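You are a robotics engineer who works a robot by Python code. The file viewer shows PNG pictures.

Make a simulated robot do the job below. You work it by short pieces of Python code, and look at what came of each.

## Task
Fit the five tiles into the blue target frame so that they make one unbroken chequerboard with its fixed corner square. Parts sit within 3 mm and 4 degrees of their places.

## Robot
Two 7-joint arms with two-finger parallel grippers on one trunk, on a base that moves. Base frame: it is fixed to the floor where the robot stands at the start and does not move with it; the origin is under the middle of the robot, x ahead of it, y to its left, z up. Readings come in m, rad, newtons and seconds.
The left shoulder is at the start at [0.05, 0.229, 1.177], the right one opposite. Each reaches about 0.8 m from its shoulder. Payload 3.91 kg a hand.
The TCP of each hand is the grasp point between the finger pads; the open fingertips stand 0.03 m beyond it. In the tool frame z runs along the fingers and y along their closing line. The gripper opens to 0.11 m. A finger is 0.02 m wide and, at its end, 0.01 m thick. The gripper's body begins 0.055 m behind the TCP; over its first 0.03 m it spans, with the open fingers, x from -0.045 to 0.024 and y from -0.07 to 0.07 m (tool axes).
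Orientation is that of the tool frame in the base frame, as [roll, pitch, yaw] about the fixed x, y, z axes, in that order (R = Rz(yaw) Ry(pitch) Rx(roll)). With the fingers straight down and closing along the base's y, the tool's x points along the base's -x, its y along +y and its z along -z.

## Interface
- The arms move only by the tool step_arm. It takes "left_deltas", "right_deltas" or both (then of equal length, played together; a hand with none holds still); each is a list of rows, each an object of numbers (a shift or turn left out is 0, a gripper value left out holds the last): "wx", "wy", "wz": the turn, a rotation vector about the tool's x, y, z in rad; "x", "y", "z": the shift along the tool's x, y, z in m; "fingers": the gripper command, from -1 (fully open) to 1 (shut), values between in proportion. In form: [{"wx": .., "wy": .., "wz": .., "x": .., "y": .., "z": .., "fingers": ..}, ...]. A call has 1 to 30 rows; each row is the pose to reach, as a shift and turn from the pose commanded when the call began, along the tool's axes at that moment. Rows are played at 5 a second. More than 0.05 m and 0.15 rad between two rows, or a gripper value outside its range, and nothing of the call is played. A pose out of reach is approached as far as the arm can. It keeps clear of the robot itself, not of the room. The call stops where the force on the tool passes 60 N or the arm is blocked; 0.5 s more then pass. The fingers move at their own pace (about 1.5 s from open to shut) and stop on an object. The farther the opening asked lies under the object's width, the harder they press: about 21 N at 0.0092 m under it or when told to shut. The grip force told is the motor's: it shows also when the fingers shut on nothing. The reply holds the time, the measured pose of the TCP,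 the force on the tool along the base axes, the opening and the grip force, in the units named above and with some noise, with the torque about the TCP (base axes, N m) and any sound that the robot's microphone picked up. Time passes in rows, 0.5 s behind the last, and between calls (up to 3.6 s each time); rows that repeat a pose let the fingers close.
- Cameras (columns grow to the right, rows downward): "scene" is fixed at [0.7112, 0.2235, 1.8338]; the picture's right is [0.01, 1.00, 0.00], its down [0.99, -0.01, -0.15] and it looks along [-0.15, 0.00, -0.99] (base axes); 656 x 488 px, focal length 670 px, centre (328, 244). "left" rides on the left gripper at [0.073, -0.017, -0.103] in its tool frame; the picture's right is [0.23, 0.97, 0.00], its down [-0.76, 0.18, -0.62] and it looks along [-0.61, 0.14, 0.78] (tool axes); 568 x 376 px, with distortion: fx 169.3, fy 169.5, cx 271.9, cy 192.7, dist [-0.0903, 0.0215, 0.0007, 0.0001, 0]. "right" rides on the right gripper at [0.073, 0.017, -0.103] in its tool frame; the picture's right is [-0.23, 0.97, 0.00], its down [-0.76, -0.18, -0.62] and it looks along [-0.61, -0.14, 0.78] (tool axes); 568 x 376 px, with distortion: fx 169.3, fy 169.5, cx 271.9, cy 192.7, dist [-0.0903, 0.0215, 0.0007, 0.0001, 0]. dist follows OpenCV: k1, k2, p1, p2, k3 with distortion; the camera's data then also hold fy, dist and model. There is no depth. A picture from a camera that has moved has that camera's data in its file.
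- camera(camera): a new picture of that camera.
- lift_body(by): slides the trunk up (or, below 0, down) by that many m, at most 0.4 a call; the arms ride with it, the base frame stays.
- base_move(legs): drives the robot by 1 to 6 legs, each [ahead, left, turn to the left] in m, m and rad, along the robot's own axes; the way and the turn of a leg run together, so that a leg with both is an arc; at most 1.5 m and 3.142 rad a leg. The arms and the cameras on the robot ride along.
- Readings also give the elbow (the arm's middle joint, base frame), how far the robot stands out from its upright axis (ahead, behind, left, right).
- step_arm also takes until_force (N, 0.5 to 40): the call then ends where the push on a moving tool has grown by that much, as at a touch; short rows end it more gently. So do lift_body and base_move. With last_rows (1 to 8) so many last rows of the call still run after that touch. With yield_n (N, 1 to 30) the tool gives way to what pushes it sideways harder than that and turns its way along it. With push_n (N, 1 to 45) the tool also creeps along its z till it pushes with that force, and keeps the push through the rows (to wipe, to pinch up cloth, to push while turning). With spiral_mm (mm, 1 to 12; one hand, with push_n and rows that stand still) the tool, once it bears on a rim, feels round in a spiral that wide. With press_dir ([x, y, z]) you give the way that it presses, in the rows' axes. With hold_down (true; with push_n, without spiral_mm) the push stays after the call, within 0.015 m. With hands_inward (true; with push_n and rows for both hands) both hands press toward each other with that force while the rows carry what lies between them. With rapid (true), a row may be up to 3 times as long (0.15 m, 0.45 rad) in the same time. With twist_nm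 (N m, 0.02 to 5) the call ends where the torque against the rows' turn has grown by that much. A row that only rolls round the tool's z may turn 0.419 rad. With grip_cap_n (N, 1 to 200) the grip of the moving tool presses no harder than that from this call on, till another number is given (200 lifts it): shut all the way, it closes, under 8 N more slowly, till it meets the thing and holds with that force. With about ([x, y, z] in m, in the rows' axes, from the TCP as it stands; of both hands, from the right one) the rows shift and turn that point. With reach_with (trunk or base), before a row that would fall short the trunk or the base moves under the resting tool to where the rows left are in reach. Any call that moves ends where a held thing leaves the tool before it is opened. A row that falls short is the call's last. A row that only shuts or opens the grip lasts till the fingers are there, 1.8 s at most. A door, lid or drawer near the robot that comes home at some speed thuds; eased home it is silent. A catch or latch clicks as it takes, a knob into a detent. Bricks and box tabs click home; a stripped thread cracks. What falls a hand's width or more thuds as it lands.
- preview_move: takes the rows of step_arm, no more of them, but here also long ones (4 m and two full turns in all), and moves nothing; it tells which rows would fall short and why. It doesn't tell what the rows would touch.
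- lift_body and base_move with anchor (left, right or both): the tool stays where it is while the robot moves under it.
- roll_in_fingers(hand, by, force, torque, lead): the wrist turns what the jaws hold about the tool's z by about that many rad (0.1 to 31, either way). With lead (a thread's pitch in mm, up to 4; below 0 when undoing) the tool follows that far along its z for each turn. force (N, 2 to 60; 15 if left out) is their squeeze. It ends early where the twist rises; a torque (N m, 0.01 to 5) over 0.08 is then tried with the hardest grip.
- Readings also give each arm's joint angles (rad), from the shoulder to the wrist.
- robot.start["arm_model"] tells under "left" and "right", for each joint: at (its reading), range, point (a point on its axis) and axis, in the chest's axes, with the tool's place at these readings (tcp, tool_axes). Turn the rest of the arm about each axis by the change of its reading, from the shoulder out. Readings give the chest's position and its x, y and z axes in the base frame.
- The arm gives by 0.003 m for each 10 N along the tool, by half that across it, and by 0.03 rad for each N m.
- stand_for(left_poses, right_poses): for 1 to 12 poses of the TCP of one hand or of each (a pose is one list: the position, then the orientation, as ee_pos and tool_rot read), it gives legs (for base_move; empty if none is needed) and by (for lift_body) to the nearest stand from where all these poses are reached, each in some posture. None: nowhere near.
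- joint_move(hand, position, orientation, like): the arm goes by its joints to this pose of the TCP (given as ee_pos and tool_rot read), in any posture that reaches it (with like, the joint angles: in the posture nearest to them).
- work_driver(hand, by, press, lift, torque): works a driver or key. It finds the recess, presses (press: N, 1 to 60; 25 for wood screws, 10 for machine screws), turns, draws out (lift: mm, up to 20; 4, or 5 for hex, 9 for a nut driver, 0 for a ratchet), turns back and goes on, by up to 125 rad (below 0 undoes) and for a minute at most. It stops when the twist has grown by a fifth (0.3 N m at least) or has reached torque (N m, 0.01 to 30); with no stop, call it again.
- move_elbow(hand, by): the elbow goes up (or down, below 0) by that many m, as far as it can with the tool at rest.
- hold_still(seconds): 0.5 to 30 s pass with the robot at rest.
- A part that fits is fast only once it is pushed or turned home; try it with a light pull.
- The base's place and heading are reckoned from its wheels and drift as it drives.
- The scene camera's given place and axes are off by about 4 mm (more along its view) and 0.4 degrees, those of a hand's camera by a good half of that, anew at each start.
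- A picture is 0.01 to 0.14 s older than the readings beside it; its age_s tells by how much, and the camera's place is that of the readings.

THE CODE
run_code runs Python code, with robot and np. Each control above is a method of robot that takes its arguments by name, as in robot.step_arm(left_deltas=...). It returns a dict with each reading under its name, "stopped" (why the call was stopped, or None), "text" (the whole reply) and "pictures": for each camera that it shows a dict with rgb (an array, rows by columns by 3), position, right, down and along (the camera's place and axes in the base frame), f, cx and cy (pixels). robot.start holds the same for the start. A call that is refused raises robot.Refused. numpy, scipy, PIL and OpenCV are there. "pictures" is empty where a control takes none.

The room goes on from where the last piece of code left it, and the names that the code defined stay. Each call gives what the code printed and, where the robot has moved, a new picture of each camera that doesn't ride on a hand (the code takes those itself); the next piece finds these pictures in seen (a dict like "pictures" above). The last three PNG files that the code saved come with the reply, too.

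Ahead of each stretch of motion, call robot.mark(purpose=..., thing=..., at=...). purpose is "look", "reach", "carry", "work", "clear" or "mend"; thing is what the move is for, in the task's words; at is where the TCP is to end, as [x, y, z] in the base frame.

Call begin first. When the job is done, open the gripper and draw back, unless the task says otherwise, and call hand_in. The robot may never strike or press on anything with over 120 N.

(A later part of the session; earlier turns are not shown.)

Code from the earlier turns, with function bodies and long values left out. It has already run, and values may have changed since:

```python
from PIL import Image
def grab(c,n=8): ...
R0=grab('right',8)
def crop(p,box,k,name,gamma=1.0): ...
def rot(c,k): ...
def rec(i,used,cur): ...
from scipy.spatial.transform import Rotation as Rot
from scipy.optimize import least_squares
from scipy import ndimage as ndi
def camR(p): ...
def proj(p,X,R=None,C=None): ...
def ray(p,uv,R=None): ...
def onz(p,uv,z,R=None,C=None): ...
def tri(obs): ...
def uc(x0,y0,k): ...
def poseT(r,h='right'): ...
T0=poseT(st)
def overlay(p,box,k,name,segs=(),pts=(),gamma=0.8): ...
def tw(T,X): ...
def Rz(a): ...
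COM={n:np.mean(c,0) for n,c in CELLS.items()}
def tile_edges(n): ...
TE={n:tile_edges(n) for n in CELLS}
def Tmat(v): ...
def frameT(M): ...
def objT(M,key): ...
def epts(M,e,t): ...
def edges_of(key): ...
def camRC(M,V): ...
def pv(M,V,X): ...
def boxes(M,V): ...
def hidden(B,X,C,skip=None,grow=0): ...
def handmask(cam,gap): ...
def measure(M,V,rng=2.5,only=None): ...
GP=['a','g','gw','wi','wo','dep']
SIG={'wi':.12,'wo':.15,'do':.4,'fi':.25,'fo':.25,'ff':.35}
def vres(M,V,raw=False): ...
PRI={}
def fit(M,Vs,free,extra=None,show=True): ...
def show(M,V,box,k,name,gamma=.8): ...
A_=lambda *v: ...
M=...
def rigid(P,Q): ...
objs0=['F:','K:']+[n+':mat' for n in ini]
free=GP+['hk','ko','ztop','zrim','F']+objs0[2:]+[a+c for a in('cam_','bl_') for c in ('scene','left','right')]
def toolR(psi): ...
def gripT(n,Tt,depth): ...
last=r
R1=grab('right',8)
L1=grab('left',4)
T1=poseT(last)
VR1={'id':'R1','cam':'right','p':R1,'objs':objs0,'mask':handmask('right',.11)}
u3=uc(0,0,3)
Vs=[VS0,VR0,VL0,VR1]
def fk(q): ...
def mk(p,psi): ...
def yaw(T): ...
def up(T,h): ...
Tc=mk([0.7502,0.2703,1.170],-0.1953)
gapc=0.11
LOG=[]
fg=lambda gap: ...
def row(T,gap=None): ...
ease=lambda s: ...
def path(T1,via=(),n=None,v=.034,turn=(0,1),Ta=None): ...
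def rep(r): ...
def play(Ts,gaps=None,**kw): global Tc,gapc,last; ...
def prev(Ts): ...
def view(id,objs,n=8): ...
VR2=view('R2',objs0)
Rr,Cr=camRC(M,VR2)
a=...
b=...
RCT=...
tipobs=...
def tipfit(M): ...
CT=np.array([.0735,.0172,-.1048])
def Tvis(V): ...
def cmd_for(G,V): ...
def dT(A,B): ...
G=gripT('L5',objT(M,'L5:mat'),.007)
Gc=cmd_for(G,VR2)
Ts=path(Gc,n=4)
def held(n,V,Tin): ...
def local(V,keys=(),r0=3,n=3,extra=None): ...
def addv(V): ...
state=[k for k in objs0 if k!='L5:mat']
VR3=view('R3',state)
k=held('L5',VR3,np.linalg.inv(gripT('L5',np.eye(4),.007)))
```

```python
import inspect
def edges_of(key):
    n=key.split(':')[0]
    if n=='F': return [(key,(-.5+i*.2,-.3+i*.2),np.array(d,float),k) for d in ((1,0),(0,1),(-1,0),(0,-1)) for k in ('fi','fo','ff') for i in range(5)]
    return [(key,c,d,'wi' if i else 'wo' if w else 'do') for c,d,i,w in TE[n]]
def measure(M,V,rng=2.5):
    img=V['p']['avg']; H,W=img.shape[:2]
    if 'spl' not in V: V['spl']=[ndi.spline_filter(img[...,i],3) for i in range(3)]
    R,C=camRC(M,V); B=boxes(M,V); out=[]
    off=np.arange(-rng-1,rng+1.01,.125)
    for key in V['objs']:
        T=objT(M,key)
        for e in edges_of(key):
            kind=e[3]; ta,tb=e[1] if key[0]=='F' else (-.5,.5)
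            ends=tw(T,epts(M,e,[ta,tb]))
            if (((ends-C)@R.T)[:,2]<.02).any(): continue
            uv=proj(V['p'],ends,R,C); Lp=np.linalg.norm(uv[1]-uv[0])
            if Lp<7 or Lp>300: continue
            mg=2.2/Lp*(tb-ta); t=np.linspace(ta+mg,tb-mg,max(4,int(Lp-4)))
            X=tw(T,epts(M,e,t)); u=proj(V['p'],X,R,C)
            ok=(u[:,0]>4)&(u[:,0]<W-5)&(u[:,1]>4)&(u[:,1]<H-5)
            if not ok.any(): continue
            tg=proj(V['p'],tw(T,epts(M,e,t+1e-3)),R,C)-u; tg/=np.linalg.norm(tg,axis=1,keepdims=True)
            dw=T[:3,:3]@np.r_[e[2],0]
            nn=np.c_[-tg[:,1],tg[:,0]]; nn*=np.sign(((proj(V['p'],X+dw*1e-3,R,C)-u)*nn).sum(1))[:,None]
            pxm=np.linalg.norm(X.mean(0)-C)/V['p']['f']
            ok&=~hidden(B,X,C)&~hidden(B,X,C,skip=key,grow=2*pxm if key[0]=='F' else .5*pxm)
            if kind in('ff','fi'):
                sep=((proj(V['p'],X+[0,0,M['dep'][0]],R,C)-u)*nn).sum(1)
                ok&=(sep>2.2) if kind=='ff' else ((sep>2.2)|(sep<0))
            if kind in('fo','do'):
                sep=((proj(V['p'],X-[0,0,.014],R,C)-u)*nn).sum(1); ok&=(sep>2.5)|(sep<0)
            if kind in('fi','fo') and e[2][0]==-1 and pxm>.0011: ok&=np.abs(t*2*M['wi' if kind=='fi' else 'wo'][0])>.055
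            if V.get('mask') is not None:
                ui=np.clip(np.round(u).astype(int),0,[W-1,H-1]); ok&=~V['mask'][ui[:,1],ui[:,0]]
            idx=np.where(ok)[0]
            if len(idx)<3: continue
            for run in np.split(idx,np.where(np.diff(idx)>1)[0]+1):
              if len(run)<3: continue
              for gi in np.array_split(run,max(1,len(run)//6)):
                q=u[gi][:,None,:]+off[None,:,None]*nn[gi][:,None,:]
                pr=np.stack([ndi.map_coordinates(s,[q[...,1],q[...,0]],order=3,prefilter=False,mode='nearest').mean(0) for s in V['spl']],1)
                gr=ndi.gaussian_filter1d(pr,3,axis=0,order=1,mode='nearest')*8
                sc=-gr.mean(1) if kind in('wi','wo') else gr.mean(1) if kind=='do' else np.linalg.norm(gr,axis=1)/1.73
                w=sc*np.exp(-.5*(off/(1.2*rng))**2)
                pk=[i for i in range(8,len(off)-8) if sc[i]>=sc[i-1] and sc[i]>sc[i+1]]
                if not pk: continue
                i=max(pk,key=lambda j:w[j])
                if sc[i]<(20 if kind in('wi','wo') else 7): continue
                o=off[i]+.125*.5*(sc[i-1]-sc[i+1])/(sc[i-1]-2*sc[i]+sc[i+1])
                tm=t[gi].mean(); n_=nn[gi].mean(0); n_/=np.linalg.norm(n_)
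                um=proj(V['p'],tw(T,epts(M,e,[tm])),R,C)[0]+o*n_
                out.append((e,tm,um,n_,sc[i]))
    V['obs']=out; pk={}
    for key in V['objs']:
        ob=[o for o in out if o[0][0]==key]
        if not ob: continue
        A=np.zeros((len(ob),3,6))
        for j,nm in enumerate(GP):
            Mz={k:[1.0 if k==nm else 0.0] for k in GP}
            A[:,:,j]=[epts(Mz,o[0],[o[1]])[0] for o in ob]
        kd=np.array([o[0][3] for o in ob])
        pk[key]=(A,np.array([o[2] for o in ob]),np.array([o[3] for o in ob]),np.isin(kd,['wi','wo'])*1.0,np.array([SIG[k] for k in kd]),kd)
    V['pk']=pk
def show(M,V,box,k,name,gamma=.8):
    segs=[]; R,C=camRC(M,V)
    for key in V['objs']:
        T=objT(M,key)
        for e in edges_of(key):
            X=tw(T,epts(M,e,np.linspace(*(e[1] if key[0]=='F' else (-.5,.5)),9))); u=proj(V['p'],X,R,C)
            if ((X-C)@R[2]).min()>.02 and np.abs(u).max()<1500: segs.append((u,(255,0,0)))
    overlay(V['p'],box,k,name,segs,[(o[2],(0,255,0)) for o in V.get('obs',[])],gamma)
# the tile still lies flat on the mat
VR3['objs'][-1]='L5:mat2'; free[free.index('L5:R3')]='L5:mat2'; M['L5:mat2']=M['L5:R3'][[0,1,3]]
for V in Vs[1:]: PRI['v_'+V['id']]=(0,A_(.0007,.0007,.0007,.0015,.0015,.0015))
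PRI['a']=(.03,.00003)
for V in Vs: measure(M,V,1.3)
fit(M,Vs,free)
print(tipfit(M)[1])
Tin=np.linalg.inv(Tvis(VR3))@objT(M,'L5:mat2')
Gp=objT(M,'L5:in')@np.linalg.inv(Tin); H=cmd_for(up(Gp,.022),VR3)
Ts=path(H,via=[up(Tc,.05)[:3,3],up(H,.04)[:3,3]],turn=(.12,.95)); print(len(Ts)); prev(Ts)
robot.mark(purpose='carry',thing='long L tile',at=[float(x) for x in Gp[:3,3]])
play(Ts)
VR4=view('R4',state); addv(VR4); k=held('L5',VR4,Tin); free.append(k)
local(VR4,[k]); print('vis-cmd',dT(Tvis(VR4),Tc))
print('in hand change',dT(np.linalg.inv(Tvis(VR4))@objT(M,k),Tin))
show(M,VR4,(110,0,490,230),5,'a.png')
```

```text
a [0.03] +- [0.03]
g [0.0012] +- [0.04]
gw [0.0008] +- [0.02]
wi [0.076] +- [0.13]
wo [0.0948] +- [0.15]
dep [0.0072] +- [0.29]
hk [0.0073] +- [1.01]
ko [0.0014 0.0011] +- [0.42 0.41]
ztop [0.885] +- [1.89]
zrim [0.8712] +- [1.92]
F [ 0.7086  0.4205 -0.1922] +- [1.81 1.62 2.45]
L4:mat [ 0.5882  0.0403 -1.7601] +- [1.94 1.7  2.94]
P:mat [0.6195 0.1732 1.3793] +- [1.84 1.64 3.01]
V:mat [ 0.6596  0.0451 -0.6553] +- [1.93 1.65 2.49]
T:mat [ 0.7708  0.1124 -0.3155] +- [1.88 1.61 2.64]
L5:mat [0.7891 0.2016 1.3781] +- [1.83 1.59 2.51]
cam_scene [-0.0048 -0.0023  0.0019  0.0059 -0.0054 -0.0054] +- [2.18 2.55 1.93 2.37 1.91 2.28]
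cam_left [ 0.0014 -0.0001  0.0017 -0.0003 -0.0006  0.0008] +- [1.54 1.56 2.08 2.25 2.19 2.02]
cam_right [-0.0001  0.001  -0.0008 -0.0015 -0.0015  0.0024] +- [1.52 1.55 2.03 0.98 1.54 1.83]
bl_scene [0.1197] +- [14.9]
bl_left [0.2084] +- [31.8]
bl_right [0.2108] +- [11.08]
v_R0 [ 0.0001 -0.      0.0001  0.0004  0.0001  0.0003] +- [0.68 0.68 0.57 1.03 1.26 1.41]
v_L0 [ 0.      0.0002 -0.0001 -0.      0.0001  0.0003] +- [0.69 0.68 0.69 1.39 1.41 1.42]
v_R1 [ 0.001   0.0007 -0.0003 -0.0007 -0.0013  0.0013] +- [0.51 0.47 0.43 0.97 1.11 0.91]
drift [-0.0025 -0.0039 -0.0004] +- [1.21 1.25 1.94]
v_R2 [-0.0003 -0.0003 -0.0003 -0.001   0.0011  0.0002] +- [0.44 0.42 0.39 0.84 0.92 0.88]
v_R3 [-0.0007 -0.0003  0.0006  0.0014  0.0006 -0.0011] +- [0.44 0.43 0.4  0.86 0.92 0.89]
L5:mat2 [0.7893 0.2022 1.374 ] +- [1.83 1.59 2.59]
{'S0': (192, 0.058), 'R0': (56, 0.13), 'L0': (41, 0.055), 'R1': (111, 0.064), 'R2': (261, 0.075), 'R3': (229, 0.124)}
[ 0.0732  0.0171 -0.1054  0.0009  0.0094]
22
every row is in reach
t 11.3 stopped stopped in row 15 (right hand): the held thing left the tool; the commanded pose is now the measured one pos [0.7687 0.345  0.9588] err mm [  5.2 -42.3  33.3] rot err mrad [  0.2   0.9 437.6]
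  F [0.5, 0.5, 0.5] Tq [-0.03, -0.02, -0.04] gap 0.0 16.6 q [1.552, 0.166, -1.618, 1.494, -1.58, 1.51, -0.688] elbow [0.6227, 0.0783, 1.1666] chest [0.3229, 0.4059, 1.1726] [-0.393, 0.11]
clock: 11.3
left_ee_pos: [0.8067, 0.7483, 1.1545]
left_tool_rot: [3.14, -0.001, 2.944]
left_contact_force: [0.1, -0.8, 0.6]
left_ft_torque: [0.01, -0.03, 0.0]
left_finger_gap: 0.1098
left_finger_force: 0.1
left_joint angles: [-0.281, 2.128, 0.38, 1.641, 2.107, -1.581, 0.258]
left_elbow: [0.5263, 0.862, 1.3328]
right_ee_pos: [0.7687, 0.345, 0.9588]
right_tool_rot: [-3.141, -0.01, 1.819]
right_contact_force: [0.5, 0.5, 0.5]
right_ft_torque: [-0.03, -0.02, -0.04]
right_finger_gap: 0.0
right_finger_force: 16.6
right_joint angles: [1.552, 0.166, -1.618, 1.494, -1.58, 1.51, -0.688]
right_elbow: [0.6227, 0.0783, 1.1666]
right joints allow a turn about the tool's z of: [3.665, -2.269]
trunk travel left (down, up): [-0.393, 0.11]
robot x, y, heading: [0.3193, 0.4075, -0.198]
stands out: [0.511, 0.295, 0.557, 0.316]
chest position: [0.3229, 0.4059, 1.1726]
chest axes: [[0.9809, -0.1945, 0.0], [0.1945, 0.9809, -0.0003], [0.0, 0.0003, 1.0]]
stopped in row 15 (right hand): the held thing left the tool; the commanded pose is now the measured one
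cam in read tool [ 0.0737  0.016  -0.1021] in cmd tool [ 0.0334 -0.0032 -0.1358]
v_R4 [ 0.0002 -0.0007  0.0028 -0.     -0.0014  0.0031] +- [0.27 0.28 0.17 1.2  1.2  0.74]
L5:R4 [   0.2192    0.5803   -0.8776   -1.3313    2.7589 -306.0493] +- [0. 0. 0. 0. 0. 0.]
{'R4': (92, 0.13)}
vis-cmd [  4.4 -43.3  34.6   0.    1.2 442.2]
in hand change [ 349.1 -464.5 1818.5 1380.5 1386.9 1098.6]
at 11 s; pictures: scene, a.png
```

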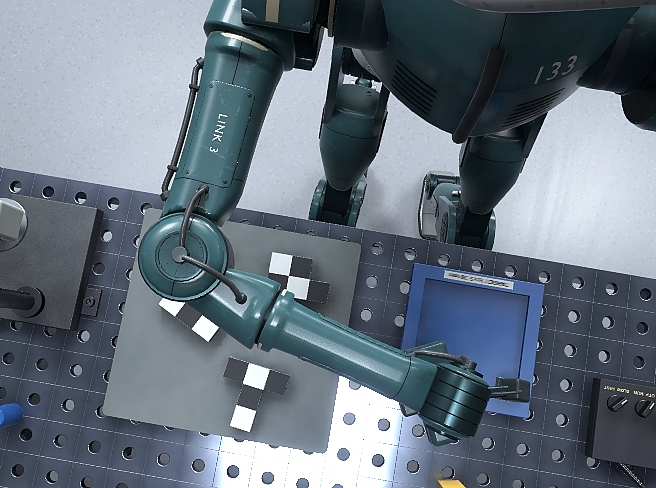

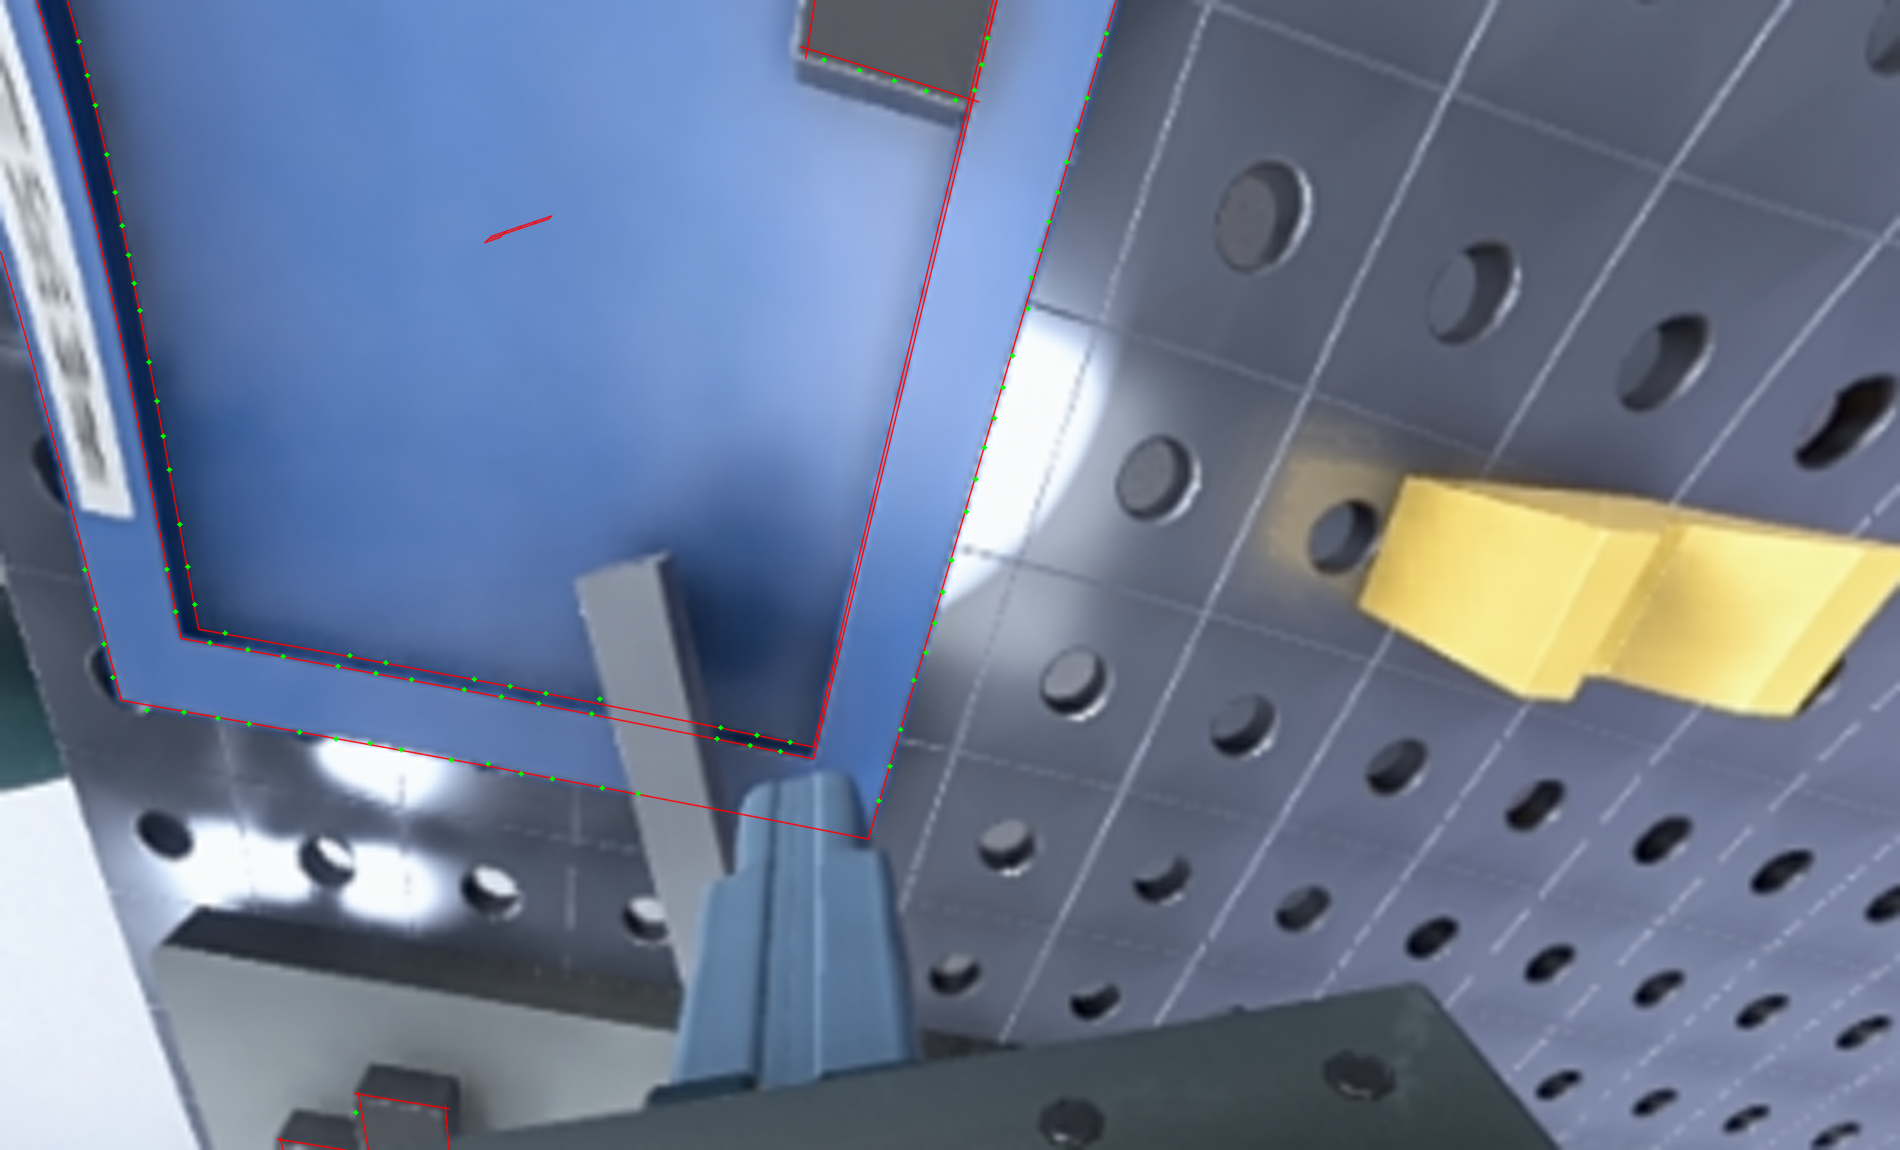

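```python
Tc=poseT(last); VR4['Tc']=Tc.copy(); VR4['objs'].remove('L5:R4'); free.remove('L5:R4'); measure(M,VR4,1.3)
S4=grab('scene',6); L4p=grab('left',8)
crop(S4,(320,270,560,470),6,'a.png',.7); crop(L4p,(0,0,200,190),7,'b.png',.7); crop(VR4['p'],(140,70,360,240),8,'c.png',.8)
for T,r in LOG[-2:]: print(r['text'])
```

```text
clock: 8.0
left_ee_pos: [0.8066, 0.748, 1.1547]
left_tool_rot: [3.14, -0.001, 2.944]
left_contact_force: [0.3, 0.5, -0.7]
left_ft_torque: [0.02, 0.0, 0.02]
left_finger_gap: 0.1098
left_finger_force: 0.0
left_joint angles: [-0.283, 2.122, 0.377, 1.648, 2.1, -1.573, 0.26]
left_elbow: [0.5323, 0.8636, 1.3336]
right_ee_pos: [0.7889, 0.2095, 0.9099]
right_tool_rot: [-3.14, -0.006, 2.948]
right_contact_force: [0.5, -0.1, -0.8]
right_ft_torque: [-0.03, -0.03, 0.0]
right_finger_gap: 0.0284
right_finger_force: 21.1
right_joint angles: [1.459, 0.466, -1.655, 1.511, -1.66, 1.436, -2.087]
right_elbow: [0.5816, -0.0014, 1.1431]
right joints allow a turn about the tool's z of: [5.061, -0.873]
trunk travel left (down, up): [-0.397, 0.106]
robot x, y, heading: [0.3193, 0.4075, -0.198]
stands out: [0.544, 0.295, 0.557, 0.414]
chest position: [0.3225, 0.4058, 1.177]
chest axes: [[0.9809, -0.1945, 0.0], [0.1945, 0.9809, 0.0], [0.0, 0.0, 1.0]]
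clock: 11.3
left_ee_pos: [0.8067, 0.7483, 1.1545]
left_tool_rot: [3.14, -0.001, 2.944]
left_contact_force: [0.1, -0.8, 0.6]
left_ft_torque: [0.01, -0.03, 0.0]
left_finger_gap: 0.1098
left_finger_force: 0.1
left_joint angles: [-0.281, 2.128, 0.38, 1.641, 2.107, -1.581, 0.258]
left_elbow: [0.5263, 0.862, 1.3328]
right_ee_pos: [0.7687, 0.345, 0.9588]
right_tool_rot: [-3.141, -0.01, 1.819]
right_contact_force: [0.5, 0.5, 0.5]
right_ft_torque: [-0.03, -0.02, -0.04]
right_finger_gap: 0.0
right_finger_force: 16.6
right_joint angles: [1.552, 0.166, -1.618, 1.494, -1.58, 1.51, -0.688]
right_elbow: [0.6227, 0.0783, 1.1666]
right joints allow a turn about the tool's z of: [3.665, -2.269]
trunk travel left (down, up): [-0.393, 0.11]
robot x, y, heading: [0.3193, 0.4075, -0.198]
stands out: [0.511, 0.295, 0.557, 0.316]
chest position: [0.3229, 0.4059, 1.1726]
chest axes: [[0.9809, -0.1945, 0.0], [0.1945, 0.9809, -0.0003], [0.0, 0.0003, 1.0]]
stopped in row 15 (right hand): the held thing left the tool; the commanded pose is now the measured one
at 11 s; pictures: a.png, b.png, c.png
```

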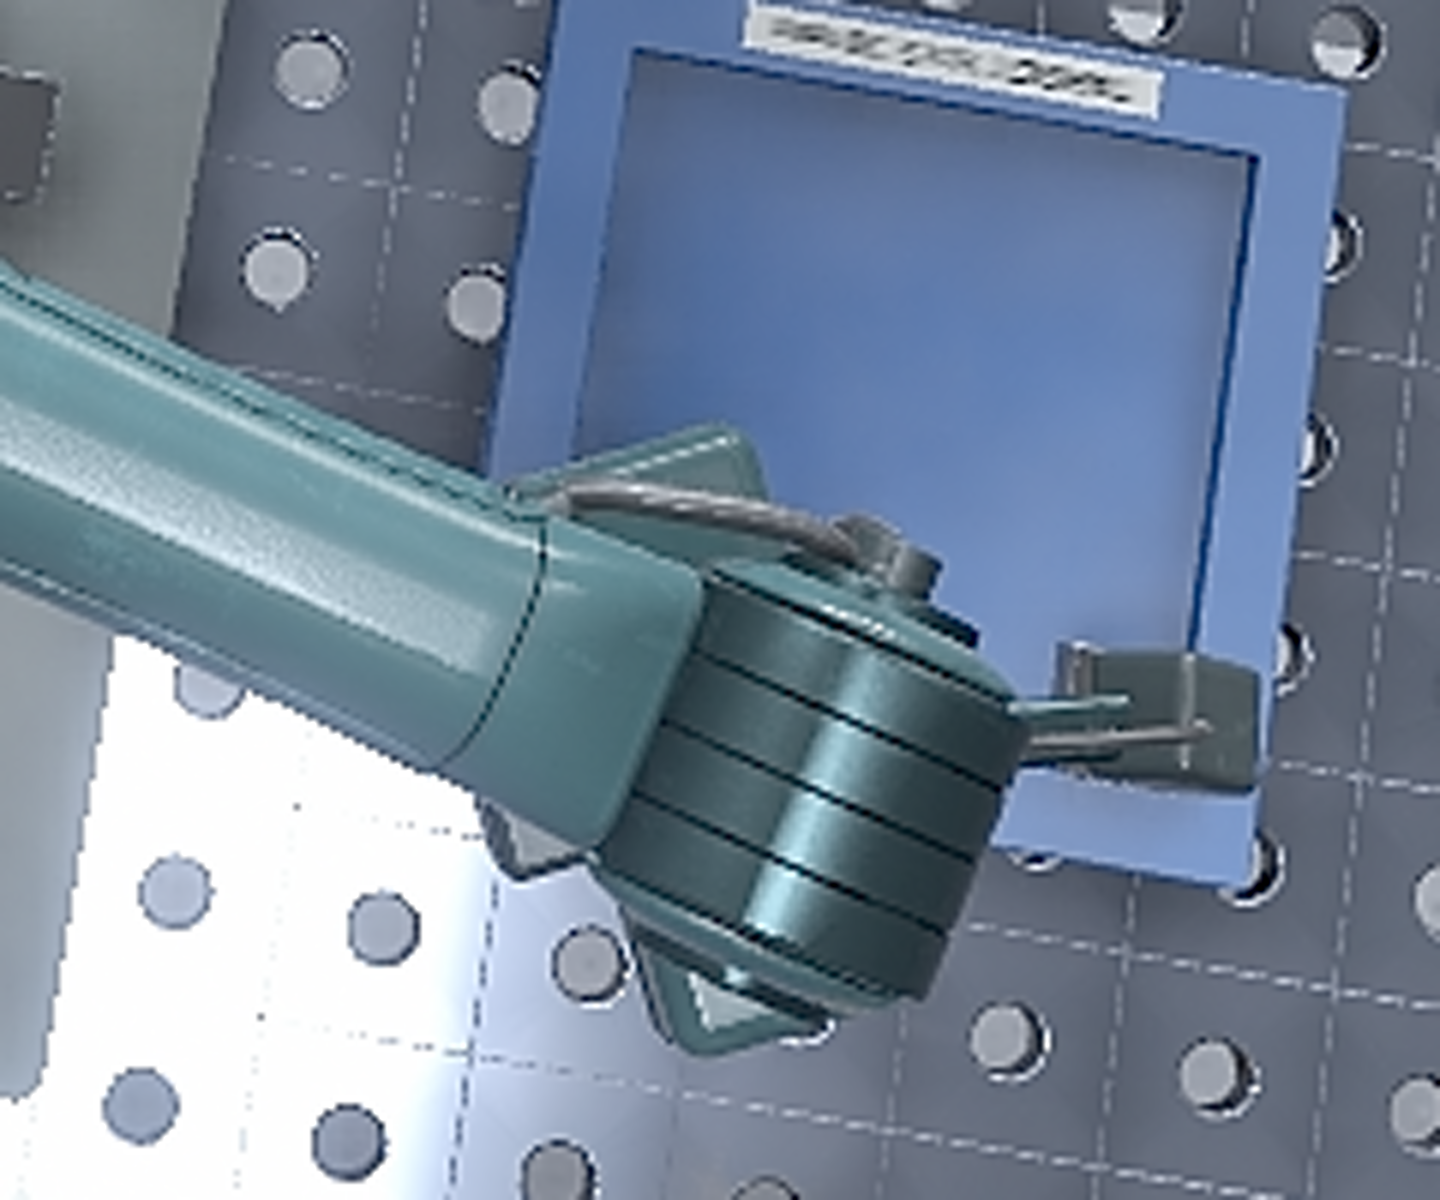

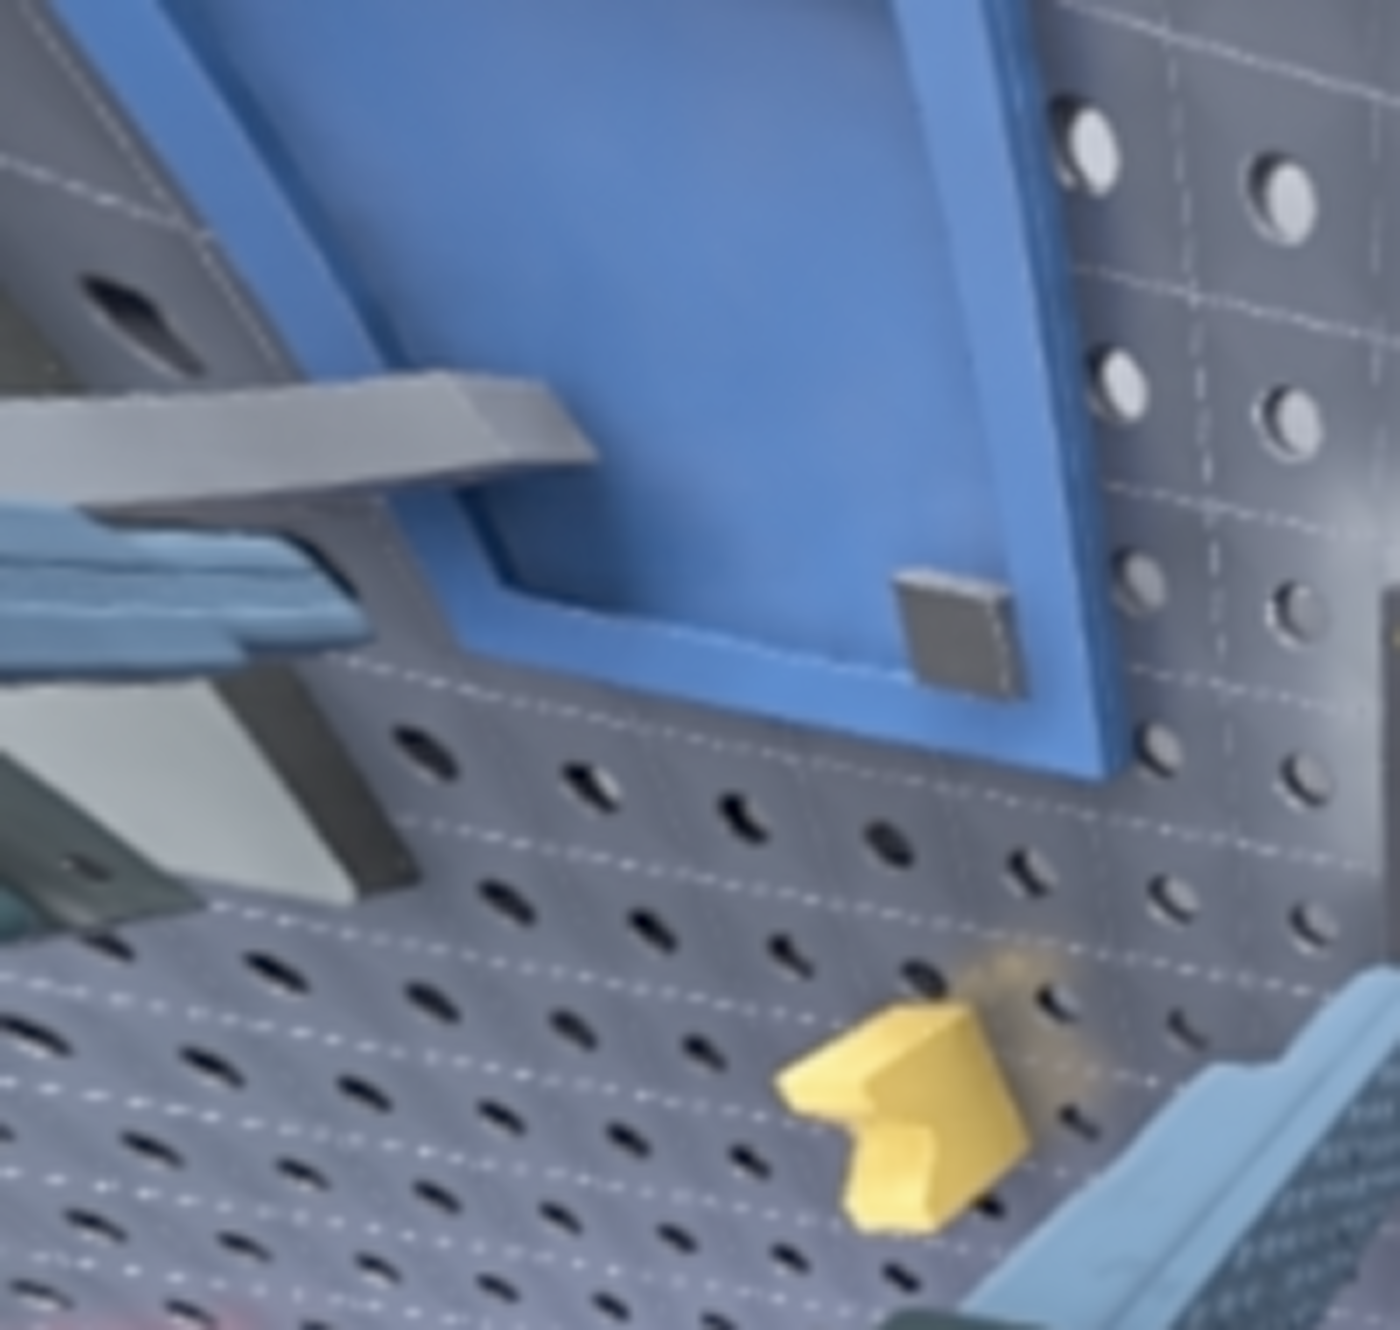

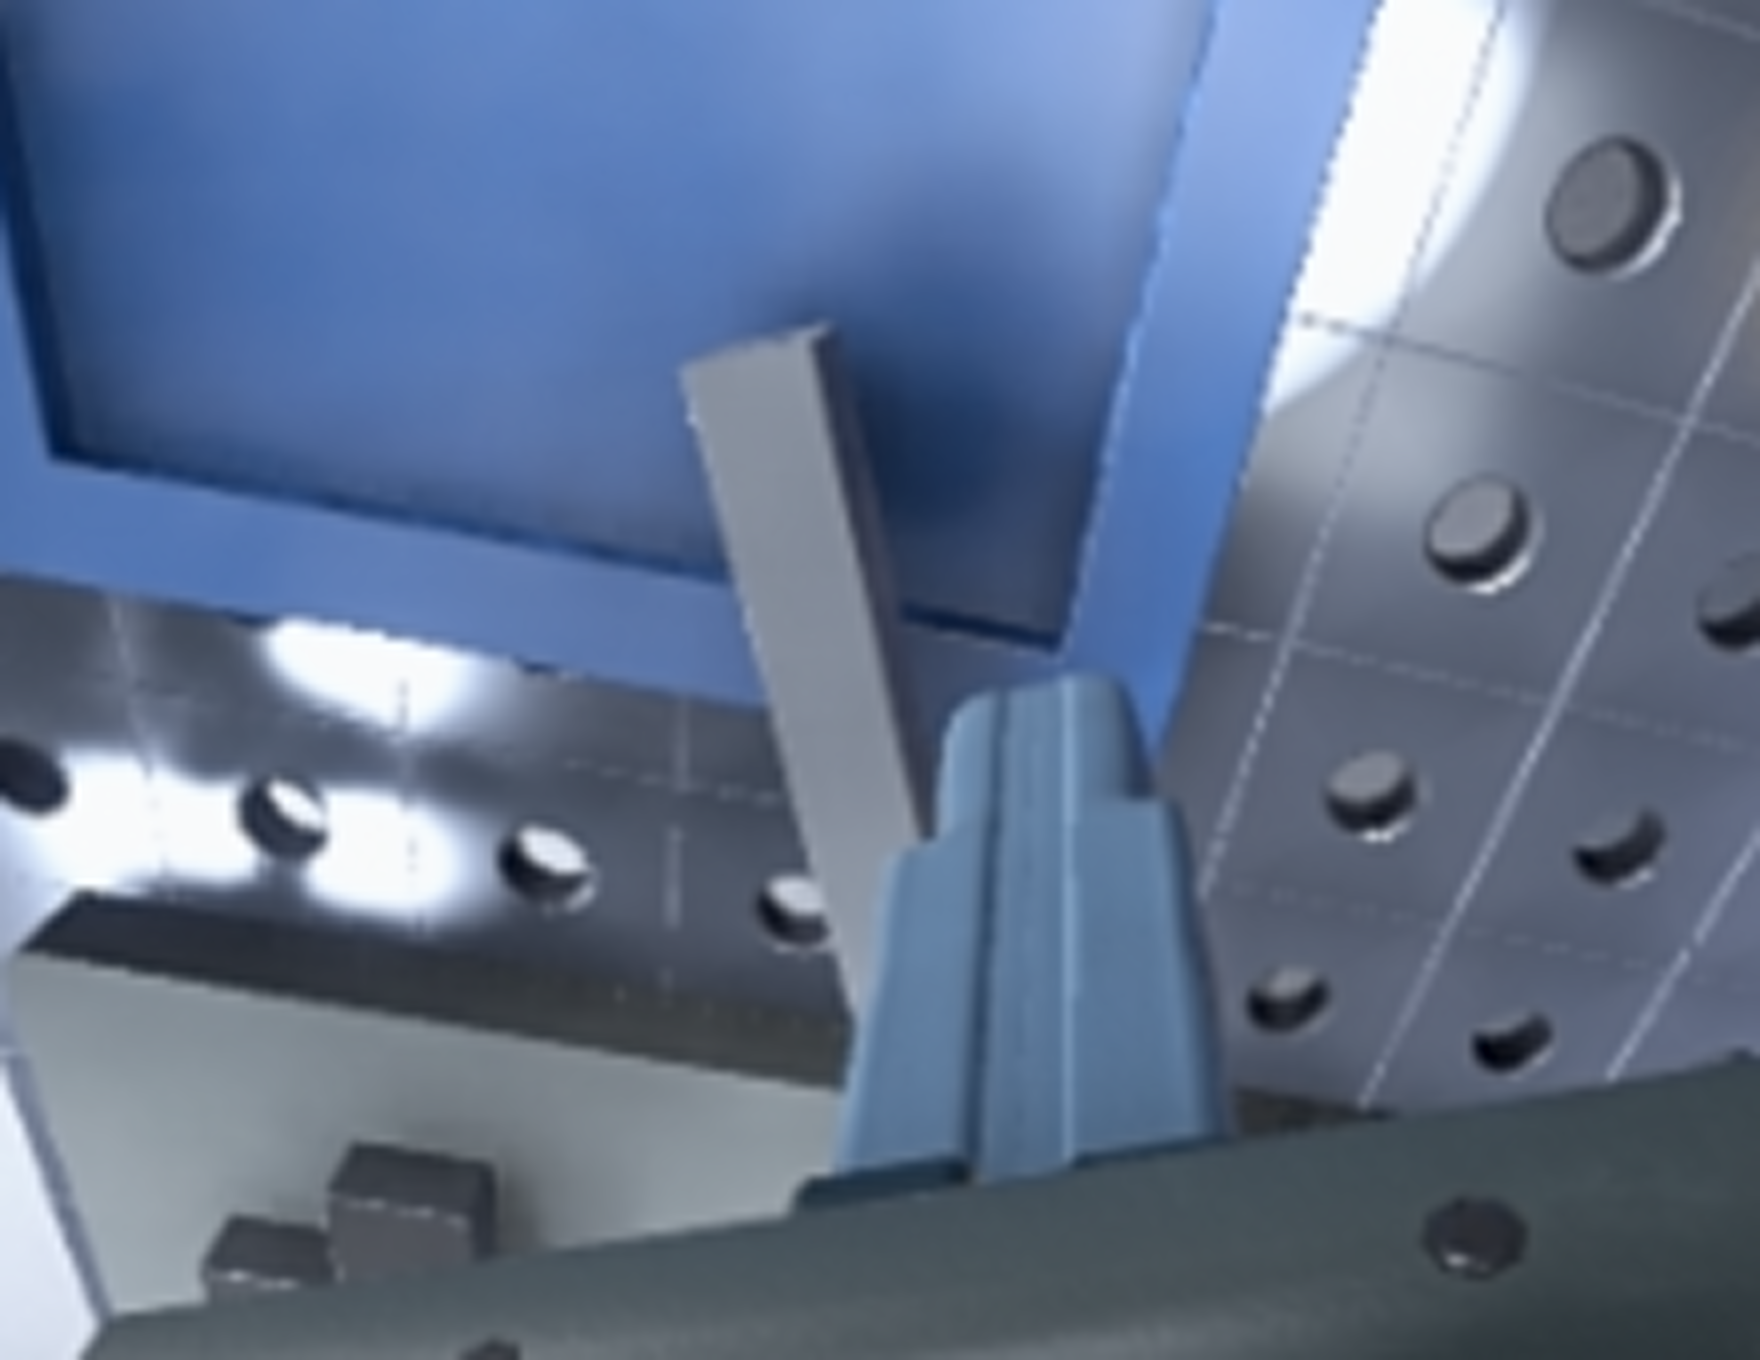

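```python
R5=grab('right',8); d=np.abs(R5['avg']-VR4['p']['avg']).mean(2); print('change',d[100:200,215:260].max(),d.mean())
VL4={'id':'L4v','cam':'left','p':L4p,'objs':['F:','K:'],'mask':handmask('left',.11)}; VL4['mask'][45:100,:90]=True
VL1={'id':'L1v','cam':'left','p':L1,'objs':['F:','K:','L5:mat'],'mask':handmask('left',.11)}
for V in (VL4,VL1): addv(V); local(V)
fit(M,Vs,free,show=False)
for V in Vs: measure(M,V,1.3)
fit(M,Vs,free)
a_=uc(140,70,8); b_=uc(0,0,7)
def L5pt(r,c,z): return np.r_[(np.array([r,c])-COM['L5'])*.03,z]
e=.025
def f(x):
    T=np.eye(4); T[:3,3]=x[:3]; T[:3,:3]=Rot.from_rotvec(x[3:6]).as_matrix(); h=x[6]; out=[]
    for V,u,obs,lines in ((VR4,a_,[((4.5-e,0),(682,368)),((4.5-e,-h),(810,335)),((3.5+e,-h),(832,322))],[(0,(857,1015)),(-h,(920,838))]),
                    (VL4,b_,[((4.5-e,0),(438,370)),((4.5-e,-h),(490,462)),((3.5+e,0),(545,378)),((3.5+e,-h),(598,460))],[(0,(0,398)),(-h,(90,508))])):
        for (r,z),q in obs: out+=list(pv(M,V,tw(T,L5pt(r,3.5-e,z)))[0]-u(*q))
        R,C=camRC(M,V)
        for z,q in lines:
            A=tw(T,L5pt(4.5-e,3.5,z))[0]-C; n=np.cross(A,T[:3,1]); out.append(170*ray(V['p'],u(*q),R)[0]@n/np.linalg.norm(n))
    return np.array(out)
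R_=Rz(.2)@Rot.from_rotvec([-.25,0,0]).as_matrix()@Rot.from_rotvec([0,-np.pi/2,0]).as_matrix()
s=least_squares(f,np.r_[.75,.32,.89,Rot.from_matrix(R_).as_rotvec(),.015],x_scale='jac'); print(s.x,s.fun.round(2))
TE5=np.eye(4); TE5[:3,3]=s.x[:3]; TE5[:3,:3]=Rot.from_rotvec(s.x[3:6]).as_matrix(); print(TE5)
out5=[(4.5-e,3.5-e),(3.5+e,3.5-e),(3.5+e,.5-e),(2.5+e,.5-e),(2.5+e,-.5+e),(4.5-e,-.5+e)]
Tv=Tvis(VR4); print('tool',Tv, dT(Tv,Tc))
for z in (0,-s.x[6]):
    X=tw(TE5,[L5pt(*q,z) for q in out5]); print(np.c_[X,tw(np.linalg.inv(Tv),X),tw(np.linalg.inv(frameT(M)),X)])
def wire(V,T,h=.016):
    sg=[]
    for z in (0,-h):
        for i in range(6): sg.append((pv(M,V,tw(T,np.linspace(L5pt(*out5[i],z),L5pt(*out5[(i+1)%6],z),8))),(255,0,0) if z==0 else (255,255,0)))
    return sg
overlay(R5,(140,70,360,240),6,'a.png',wire(VR4,TE5)); overlay(L4p,(0,0,200,190),5,'b.png',wire(VL4,TE5))
```

```text
change 5.333333333333333 3.0321230630681253
v_L4v [-0.0001  0.0005  0.0011 -0.0032  0.001  -0.0001] +- [0.52 0.32 0.58 0.9  1.1  1.1 ]
{'L4v': (49, 0.079)}
v_L1v [ 0.0007 -0.0009  0.0007 -0.      0.002   0.0004] +- [0.5  0.29 0.57 0.85 1.04 0.71]
{'L1v': (82, 0.136)}
a [0.03] +- [0.03]
g [0.0012] +- [0.04]
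gw [0.0008] +- [0.02]
wi [0.0759] +- [0.12]
wo [0.0949] +- [0.13]
dep [0.0075] +- [0.13]
hk [0.0091] +- [0.39]
ko [ 0.0014 -0.0001] +- [0.2  0.16]
ztop [0.8839] +- [1.8]
zrim [0.8689] +- [1.79]
F [ 0.7088  0.4216 -0.1912] +- [0.79 0.76 2.02]
L4:mat [ 0.5884  0.0408 -1.7599] +- [0.96 0.93 2.62]
P:mat [0.6196 0.1737 1.3796] +- [0.83 0.86 2.71]
V:mat [ 0.6598  0.0456 -0.6551] +- [0.94 0.86 2.1 ]
T:mat [ 0.7709  0.113  -0.3149] +- [0.86 0.77 2.27]
L5:mat [0.7892 0.2021 1.3786] +- [0.78 0.74 2.12]
cam_scene [-0.0055 -0.002   0.0026  0.0054 -0.0066 -0.0044] +- [1.8  2.32 1.88 2.32 1.71 2.2 ]
cam_left [ 0.0022  0.001   0.002  -0.0036 -0.0015  0.0009] +- [0.99 1.34 1.72 1.62 1.72 1.75]
cam_right [ 0.0006  0.0003 -0.0002 -0.0014 -0.002   0.0035] +- [0.76 1.19 1.51 0.92 1.38 1.61]
bl_scene [0.1214] +- [14.99]
bl_left [0.2165] +- [29.93]
bl_right [0.2105] +- [11.03]
v_R0 [ 0.0003  0.0001 -0.0001 -0.0008  0.0002  0.0001] +- [0.63 0.62 0.56 0.98 1.21 1.28]
v_L0 [-0.0002  0.0001 -0.0003 -0.0004  0.0001 -0.    ] +- [0.63 0.62 0.62 1.15 1.29 1.25]
v_R1 [ 0.0009  0.0008 -0.0006 -0.0007 -0.0013  0.0006] +- [0.5  0.46 0.39 0.93 1.08 0.81]
drift [-0.0022 -0.0039 -0.0011] +- [1.02 1.04 1.6 ]
v_R2 [-0.0004 -0.0003 -0.0006 -0.001   0.0007 -0.0003] +- [0.42 0.4  0.35 0.81 0.89 0.76]
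v_R3 [-0.0009 -0.0004  0.0003  0.0013 -0.0001 -0.0014] +- [0.42 0.4  0.36 0.83 0.89 0.77]
L5:mat2 [0.7893 0.2028 1.3749] +- [0.78 0.74 2.22]
v_R4 [ 0.0001 -0.0002  0.001   0.0012 -0.0008  0.002 ] +- [0.65 0.65 0.39 1.29 1.31 0.97]
v_L4v [-0.      0.0006  0.0005 -0.0009  0.0003 -0.0004] +- [0.6  0.51 0.62 1.14 1.25 1.22]
v_L1v [ 0.0004 -0.0004 -0.0002  0.0014  0.0004  0.0008] +- [0.59 0.51 0.62 1.09 1.21 1.13]
{'S0': (192, 0.06), 'R0': (56, 0.101), 'L0': (42, 0.073), 'R1': (111, 0.06), 'R2': (261, 0.075), 'R3': (230, 0.131), 'R4': (93, 0.1), 'L4v': (51, 0.071), 'L1v': (84, 0.063)}
[ 0.7344  0.3112  0.8816  0.0631 -1.528   0.2123  0.0153] [-0.21 -0.25 -0.41  0.9   0.38 -0.65 -0.06  0.09 -0.71  0.47  1.74 -0.58 -0.69  0.76 -0.26 -0.2  -0.12  0.39]
[[ 0.0284 -0.1768 -0.9838  0.7344]
 [ 0.0981  0.98   -0.1732  0.3112]
 [ 0.9948 -0.0916  0.0452  0.8816]
 [ 0.      0.      0.      1.    ]]
tool [[-0.2491  0.9685 -0.0039  0.7683]
 [ 0.9684  0.2491  0.0105  0.3447]
 [ 0.0111 -0.0011 -0.9999  0.9574]
 [ 0.      0.      0.      1.    ]] [-0.4 -0.3 -1.4  0.9  0.8  3.5]
[[ 0.7229  0.38    0.8955  0.0448 -0.0351  0.0624  0.0217 -0.0381  0.0265]
 [ 0.7221  0.3772  0.8671  0.042  -0.0366  0.0908  0.0214 -0.041  -0.0018]
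 [ 0.738   0.289   0.8754 -0.0473 -0.0431  0.0815  0.0538 -0.1246  0.0064]
 [ 0.7371  0.2861  0.8455 -0.0503 -0.0447  0.1113  0.0535 -0.1276 -0.0234]
 [ 0.7422  0.2582  0.8481 -0.0785 -0.0467  0.1084  0.0638 -0.1541 -0.0208]
 [ 0.7438  0.2639  0.9063 -0.0728 -0.0438  0.0503  0.0643 -0.1481  0.0374]]
[[ 0.738   0.3827  0.8948  0.0436 -0.0198  0.0631  0.036  -0.0326  0.0258]
 [ 0.7371  0.3799  0.8664  0.0408 -0.0213  0.0914  0.0357 -0.0355 -0.0025]
 [ 0.7531  0.2917  0.8747 -0.0485 -0.0279  0.0822  0.0681 -0.1191  0.0057]
 [ 0.7522  0.2888  0.8448 -0.0515 -0.0294  0.112   0.0678 -0.1221 -0.0241]
 [ 0.7572  0.2608  0.8474 -0.0797 -0.0315  0.1091  0.0781 -0.1486 -0.0215]
 [ 0.7589  0.2666  0.9056 -0.0739 -0.0285  0.0509  0.0786 -0.1427  0.0367]]
at 11 s; pictures: a.png, b.png
```

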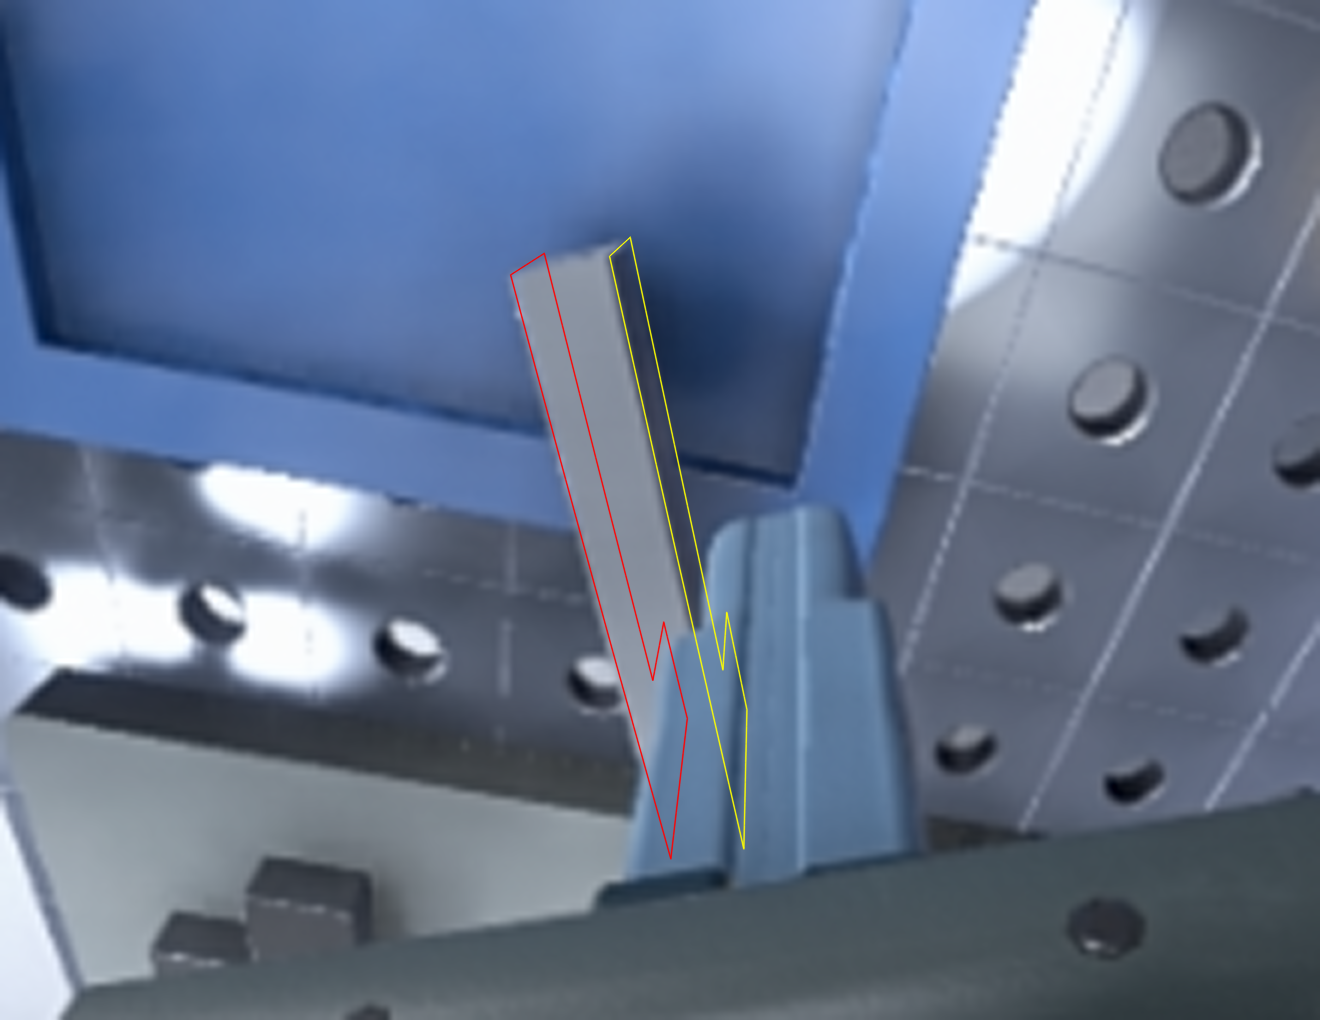

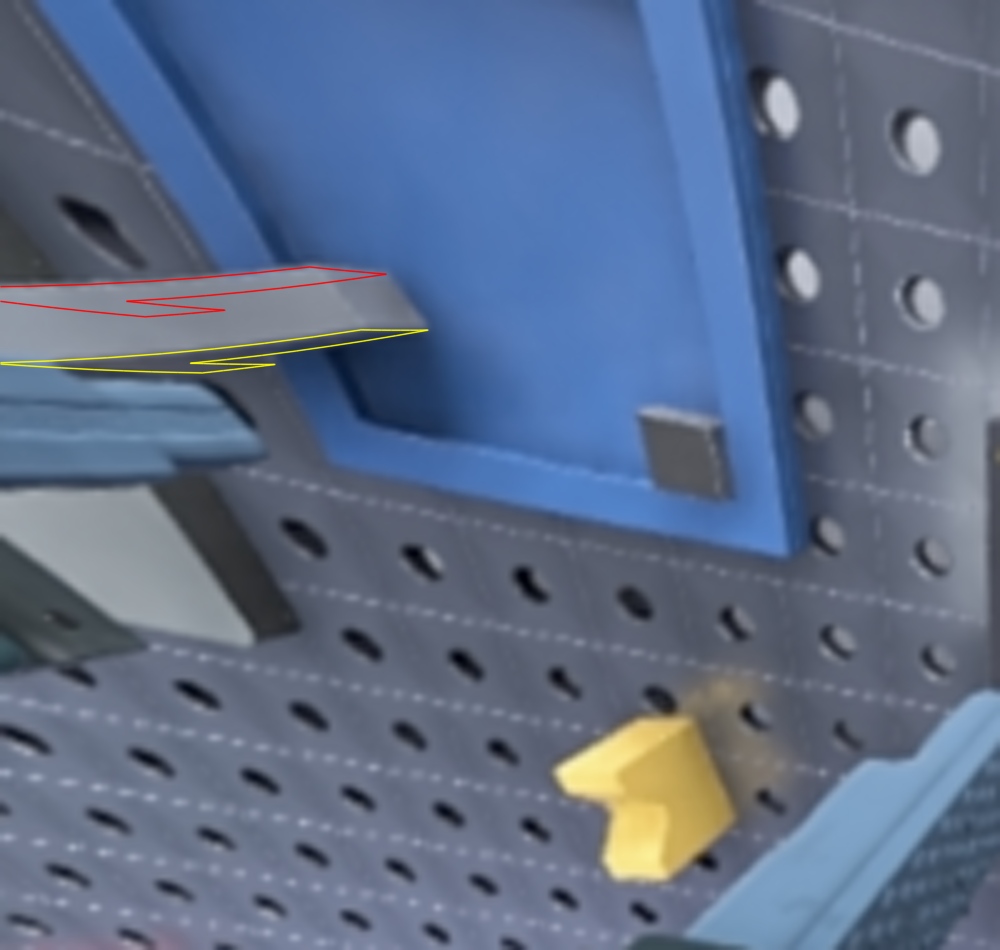

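```python
def play(Ts,gaps=None,**kw):
    global Tc,last,gapc
    gaps=[None]*len(Ts) if gaps is None else gaps
    r=robot.step_arm(right_deltas=[row(T,g) for T,g in zip(Ts,gaps)],**kw)
    Tc=Ts[-1].copy(); last=r; rep(r); LOG.append((Tc.copy(),r))
    if r['stopped']:
        Tc=poseT(r); raise RuntimeError('stopped: '+r['stopped'])
    extra=[l for l in r['text'].split('\n') if not l.startswith(('left','right','clock','trunk','robot x','stands','chest'))]
    if extra: print(extra)
    return r
TH=.016
sd=np.array([3,-1,0])/10**.5; pd=np.array([1,3,0])/10**.5
GE=np.eye(4); GE[:3,0]=pd; GE[:3,2]=-sd; GE[:3,1]=np.cross(GE[:3,2],GE[:3,0]); GE[:3,3]=sd*(.002+.03)+[0,0,-TH/2]
G=TE5@GE; print(G)
def along(T,d):
    T=T.copy(); T[:3,3]+=T[:3,2]*d; return T
M['L5:in_tmp']=A_(-.045,.012,0); Tflat=objT(M,'L5:in_tmp'); Tflat[2,3]=M['zrim'][0]-M['dep'][0]+TH
def tilted(phi):
    E=np.eye(4); E[:3,:3]=Rot.from_rotvec(-pd*phi).as_matrix(); p=L5pt(2.525,.475,-TH); E[:3,3]=p-E[:3,:3]@p; return Tflat@E
Grel=tilted(np.radians(50))@GE; print(Grel)
H=cmd_for(along(G,-.04),VR4)
Ts=path(H,via=[(Tc[:3,3]+H[:3,3])/2+[0,0,.012]],n=6); print(H[:3,3]); prev(Ts+[G,up(G,.03),up(Grel,.02),Grel])
robot.mark(purpose='mend',thing='long L tile',at=[float(x) for x in G[:3,3]])
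play(Ts,[.05]*len(Ts))
VR5=view('R5',state); addv(VR5); local(VR5); print('vis-cmd',dT(Tvis(VR5),Tc))
overlay(VR5['p'],(140,20,400,240),6,'a.png',wire(VR5,TE5))
```

```text
[[-0.1587  0.9838 -0.0829  0.7449]
 [ 0.9607  0.1732  0.2168  0.3056]
 [ 0.2277 -0.0452 -0.9727  0.9123]
 [ 0.      0.      0.      1.    ]]
[[ 0.4908  0.6674 -0.5601  0.7188]
 [ 0.8713 -0.3759  0.3155  0.4061]
 [ 0.     -0.6428 -0.766   0.9136]
 [ 0.      0.      0.      1.    ]]
[0.7486 0.2972 0.9527]
every row is in reach
t 12.7 stopped None pos [0.7486 0.297  0.9537] err mm [-0.  -0.2  1. ] rot err mrad [-1.  -4.3 -3.1]
  F [0.3, 0.3, -0.6] Tq [0.01, -0.03, 0.0] gap 0.0503 0.1 q [1.466, 0.415, -1.539, 1.637, -1.487, 1.421, -0.724] elbow [0.5901, 0.0085, 1.1432] chest [0.3228, 0.4055, 1.1727] [-0.393, 0.11]
cam in read tool [ 0.0721  0.0157 -0.103 ] in cmd tool [ 0.0723  0.0153 -0.104 ]
v_R5 [ 0.0004  0.0007 -0.0001  0.002  -0.0009 -0.0018] +- [0.29 0.28 0.2  1.25 1.3  0.82]
{'R5': (63, 0.099)}
vis-cmd [-0.4 -0.7 -0.8  0.7 -3.9 -1.5]
at 13 s; pictures: scene, a.png
```

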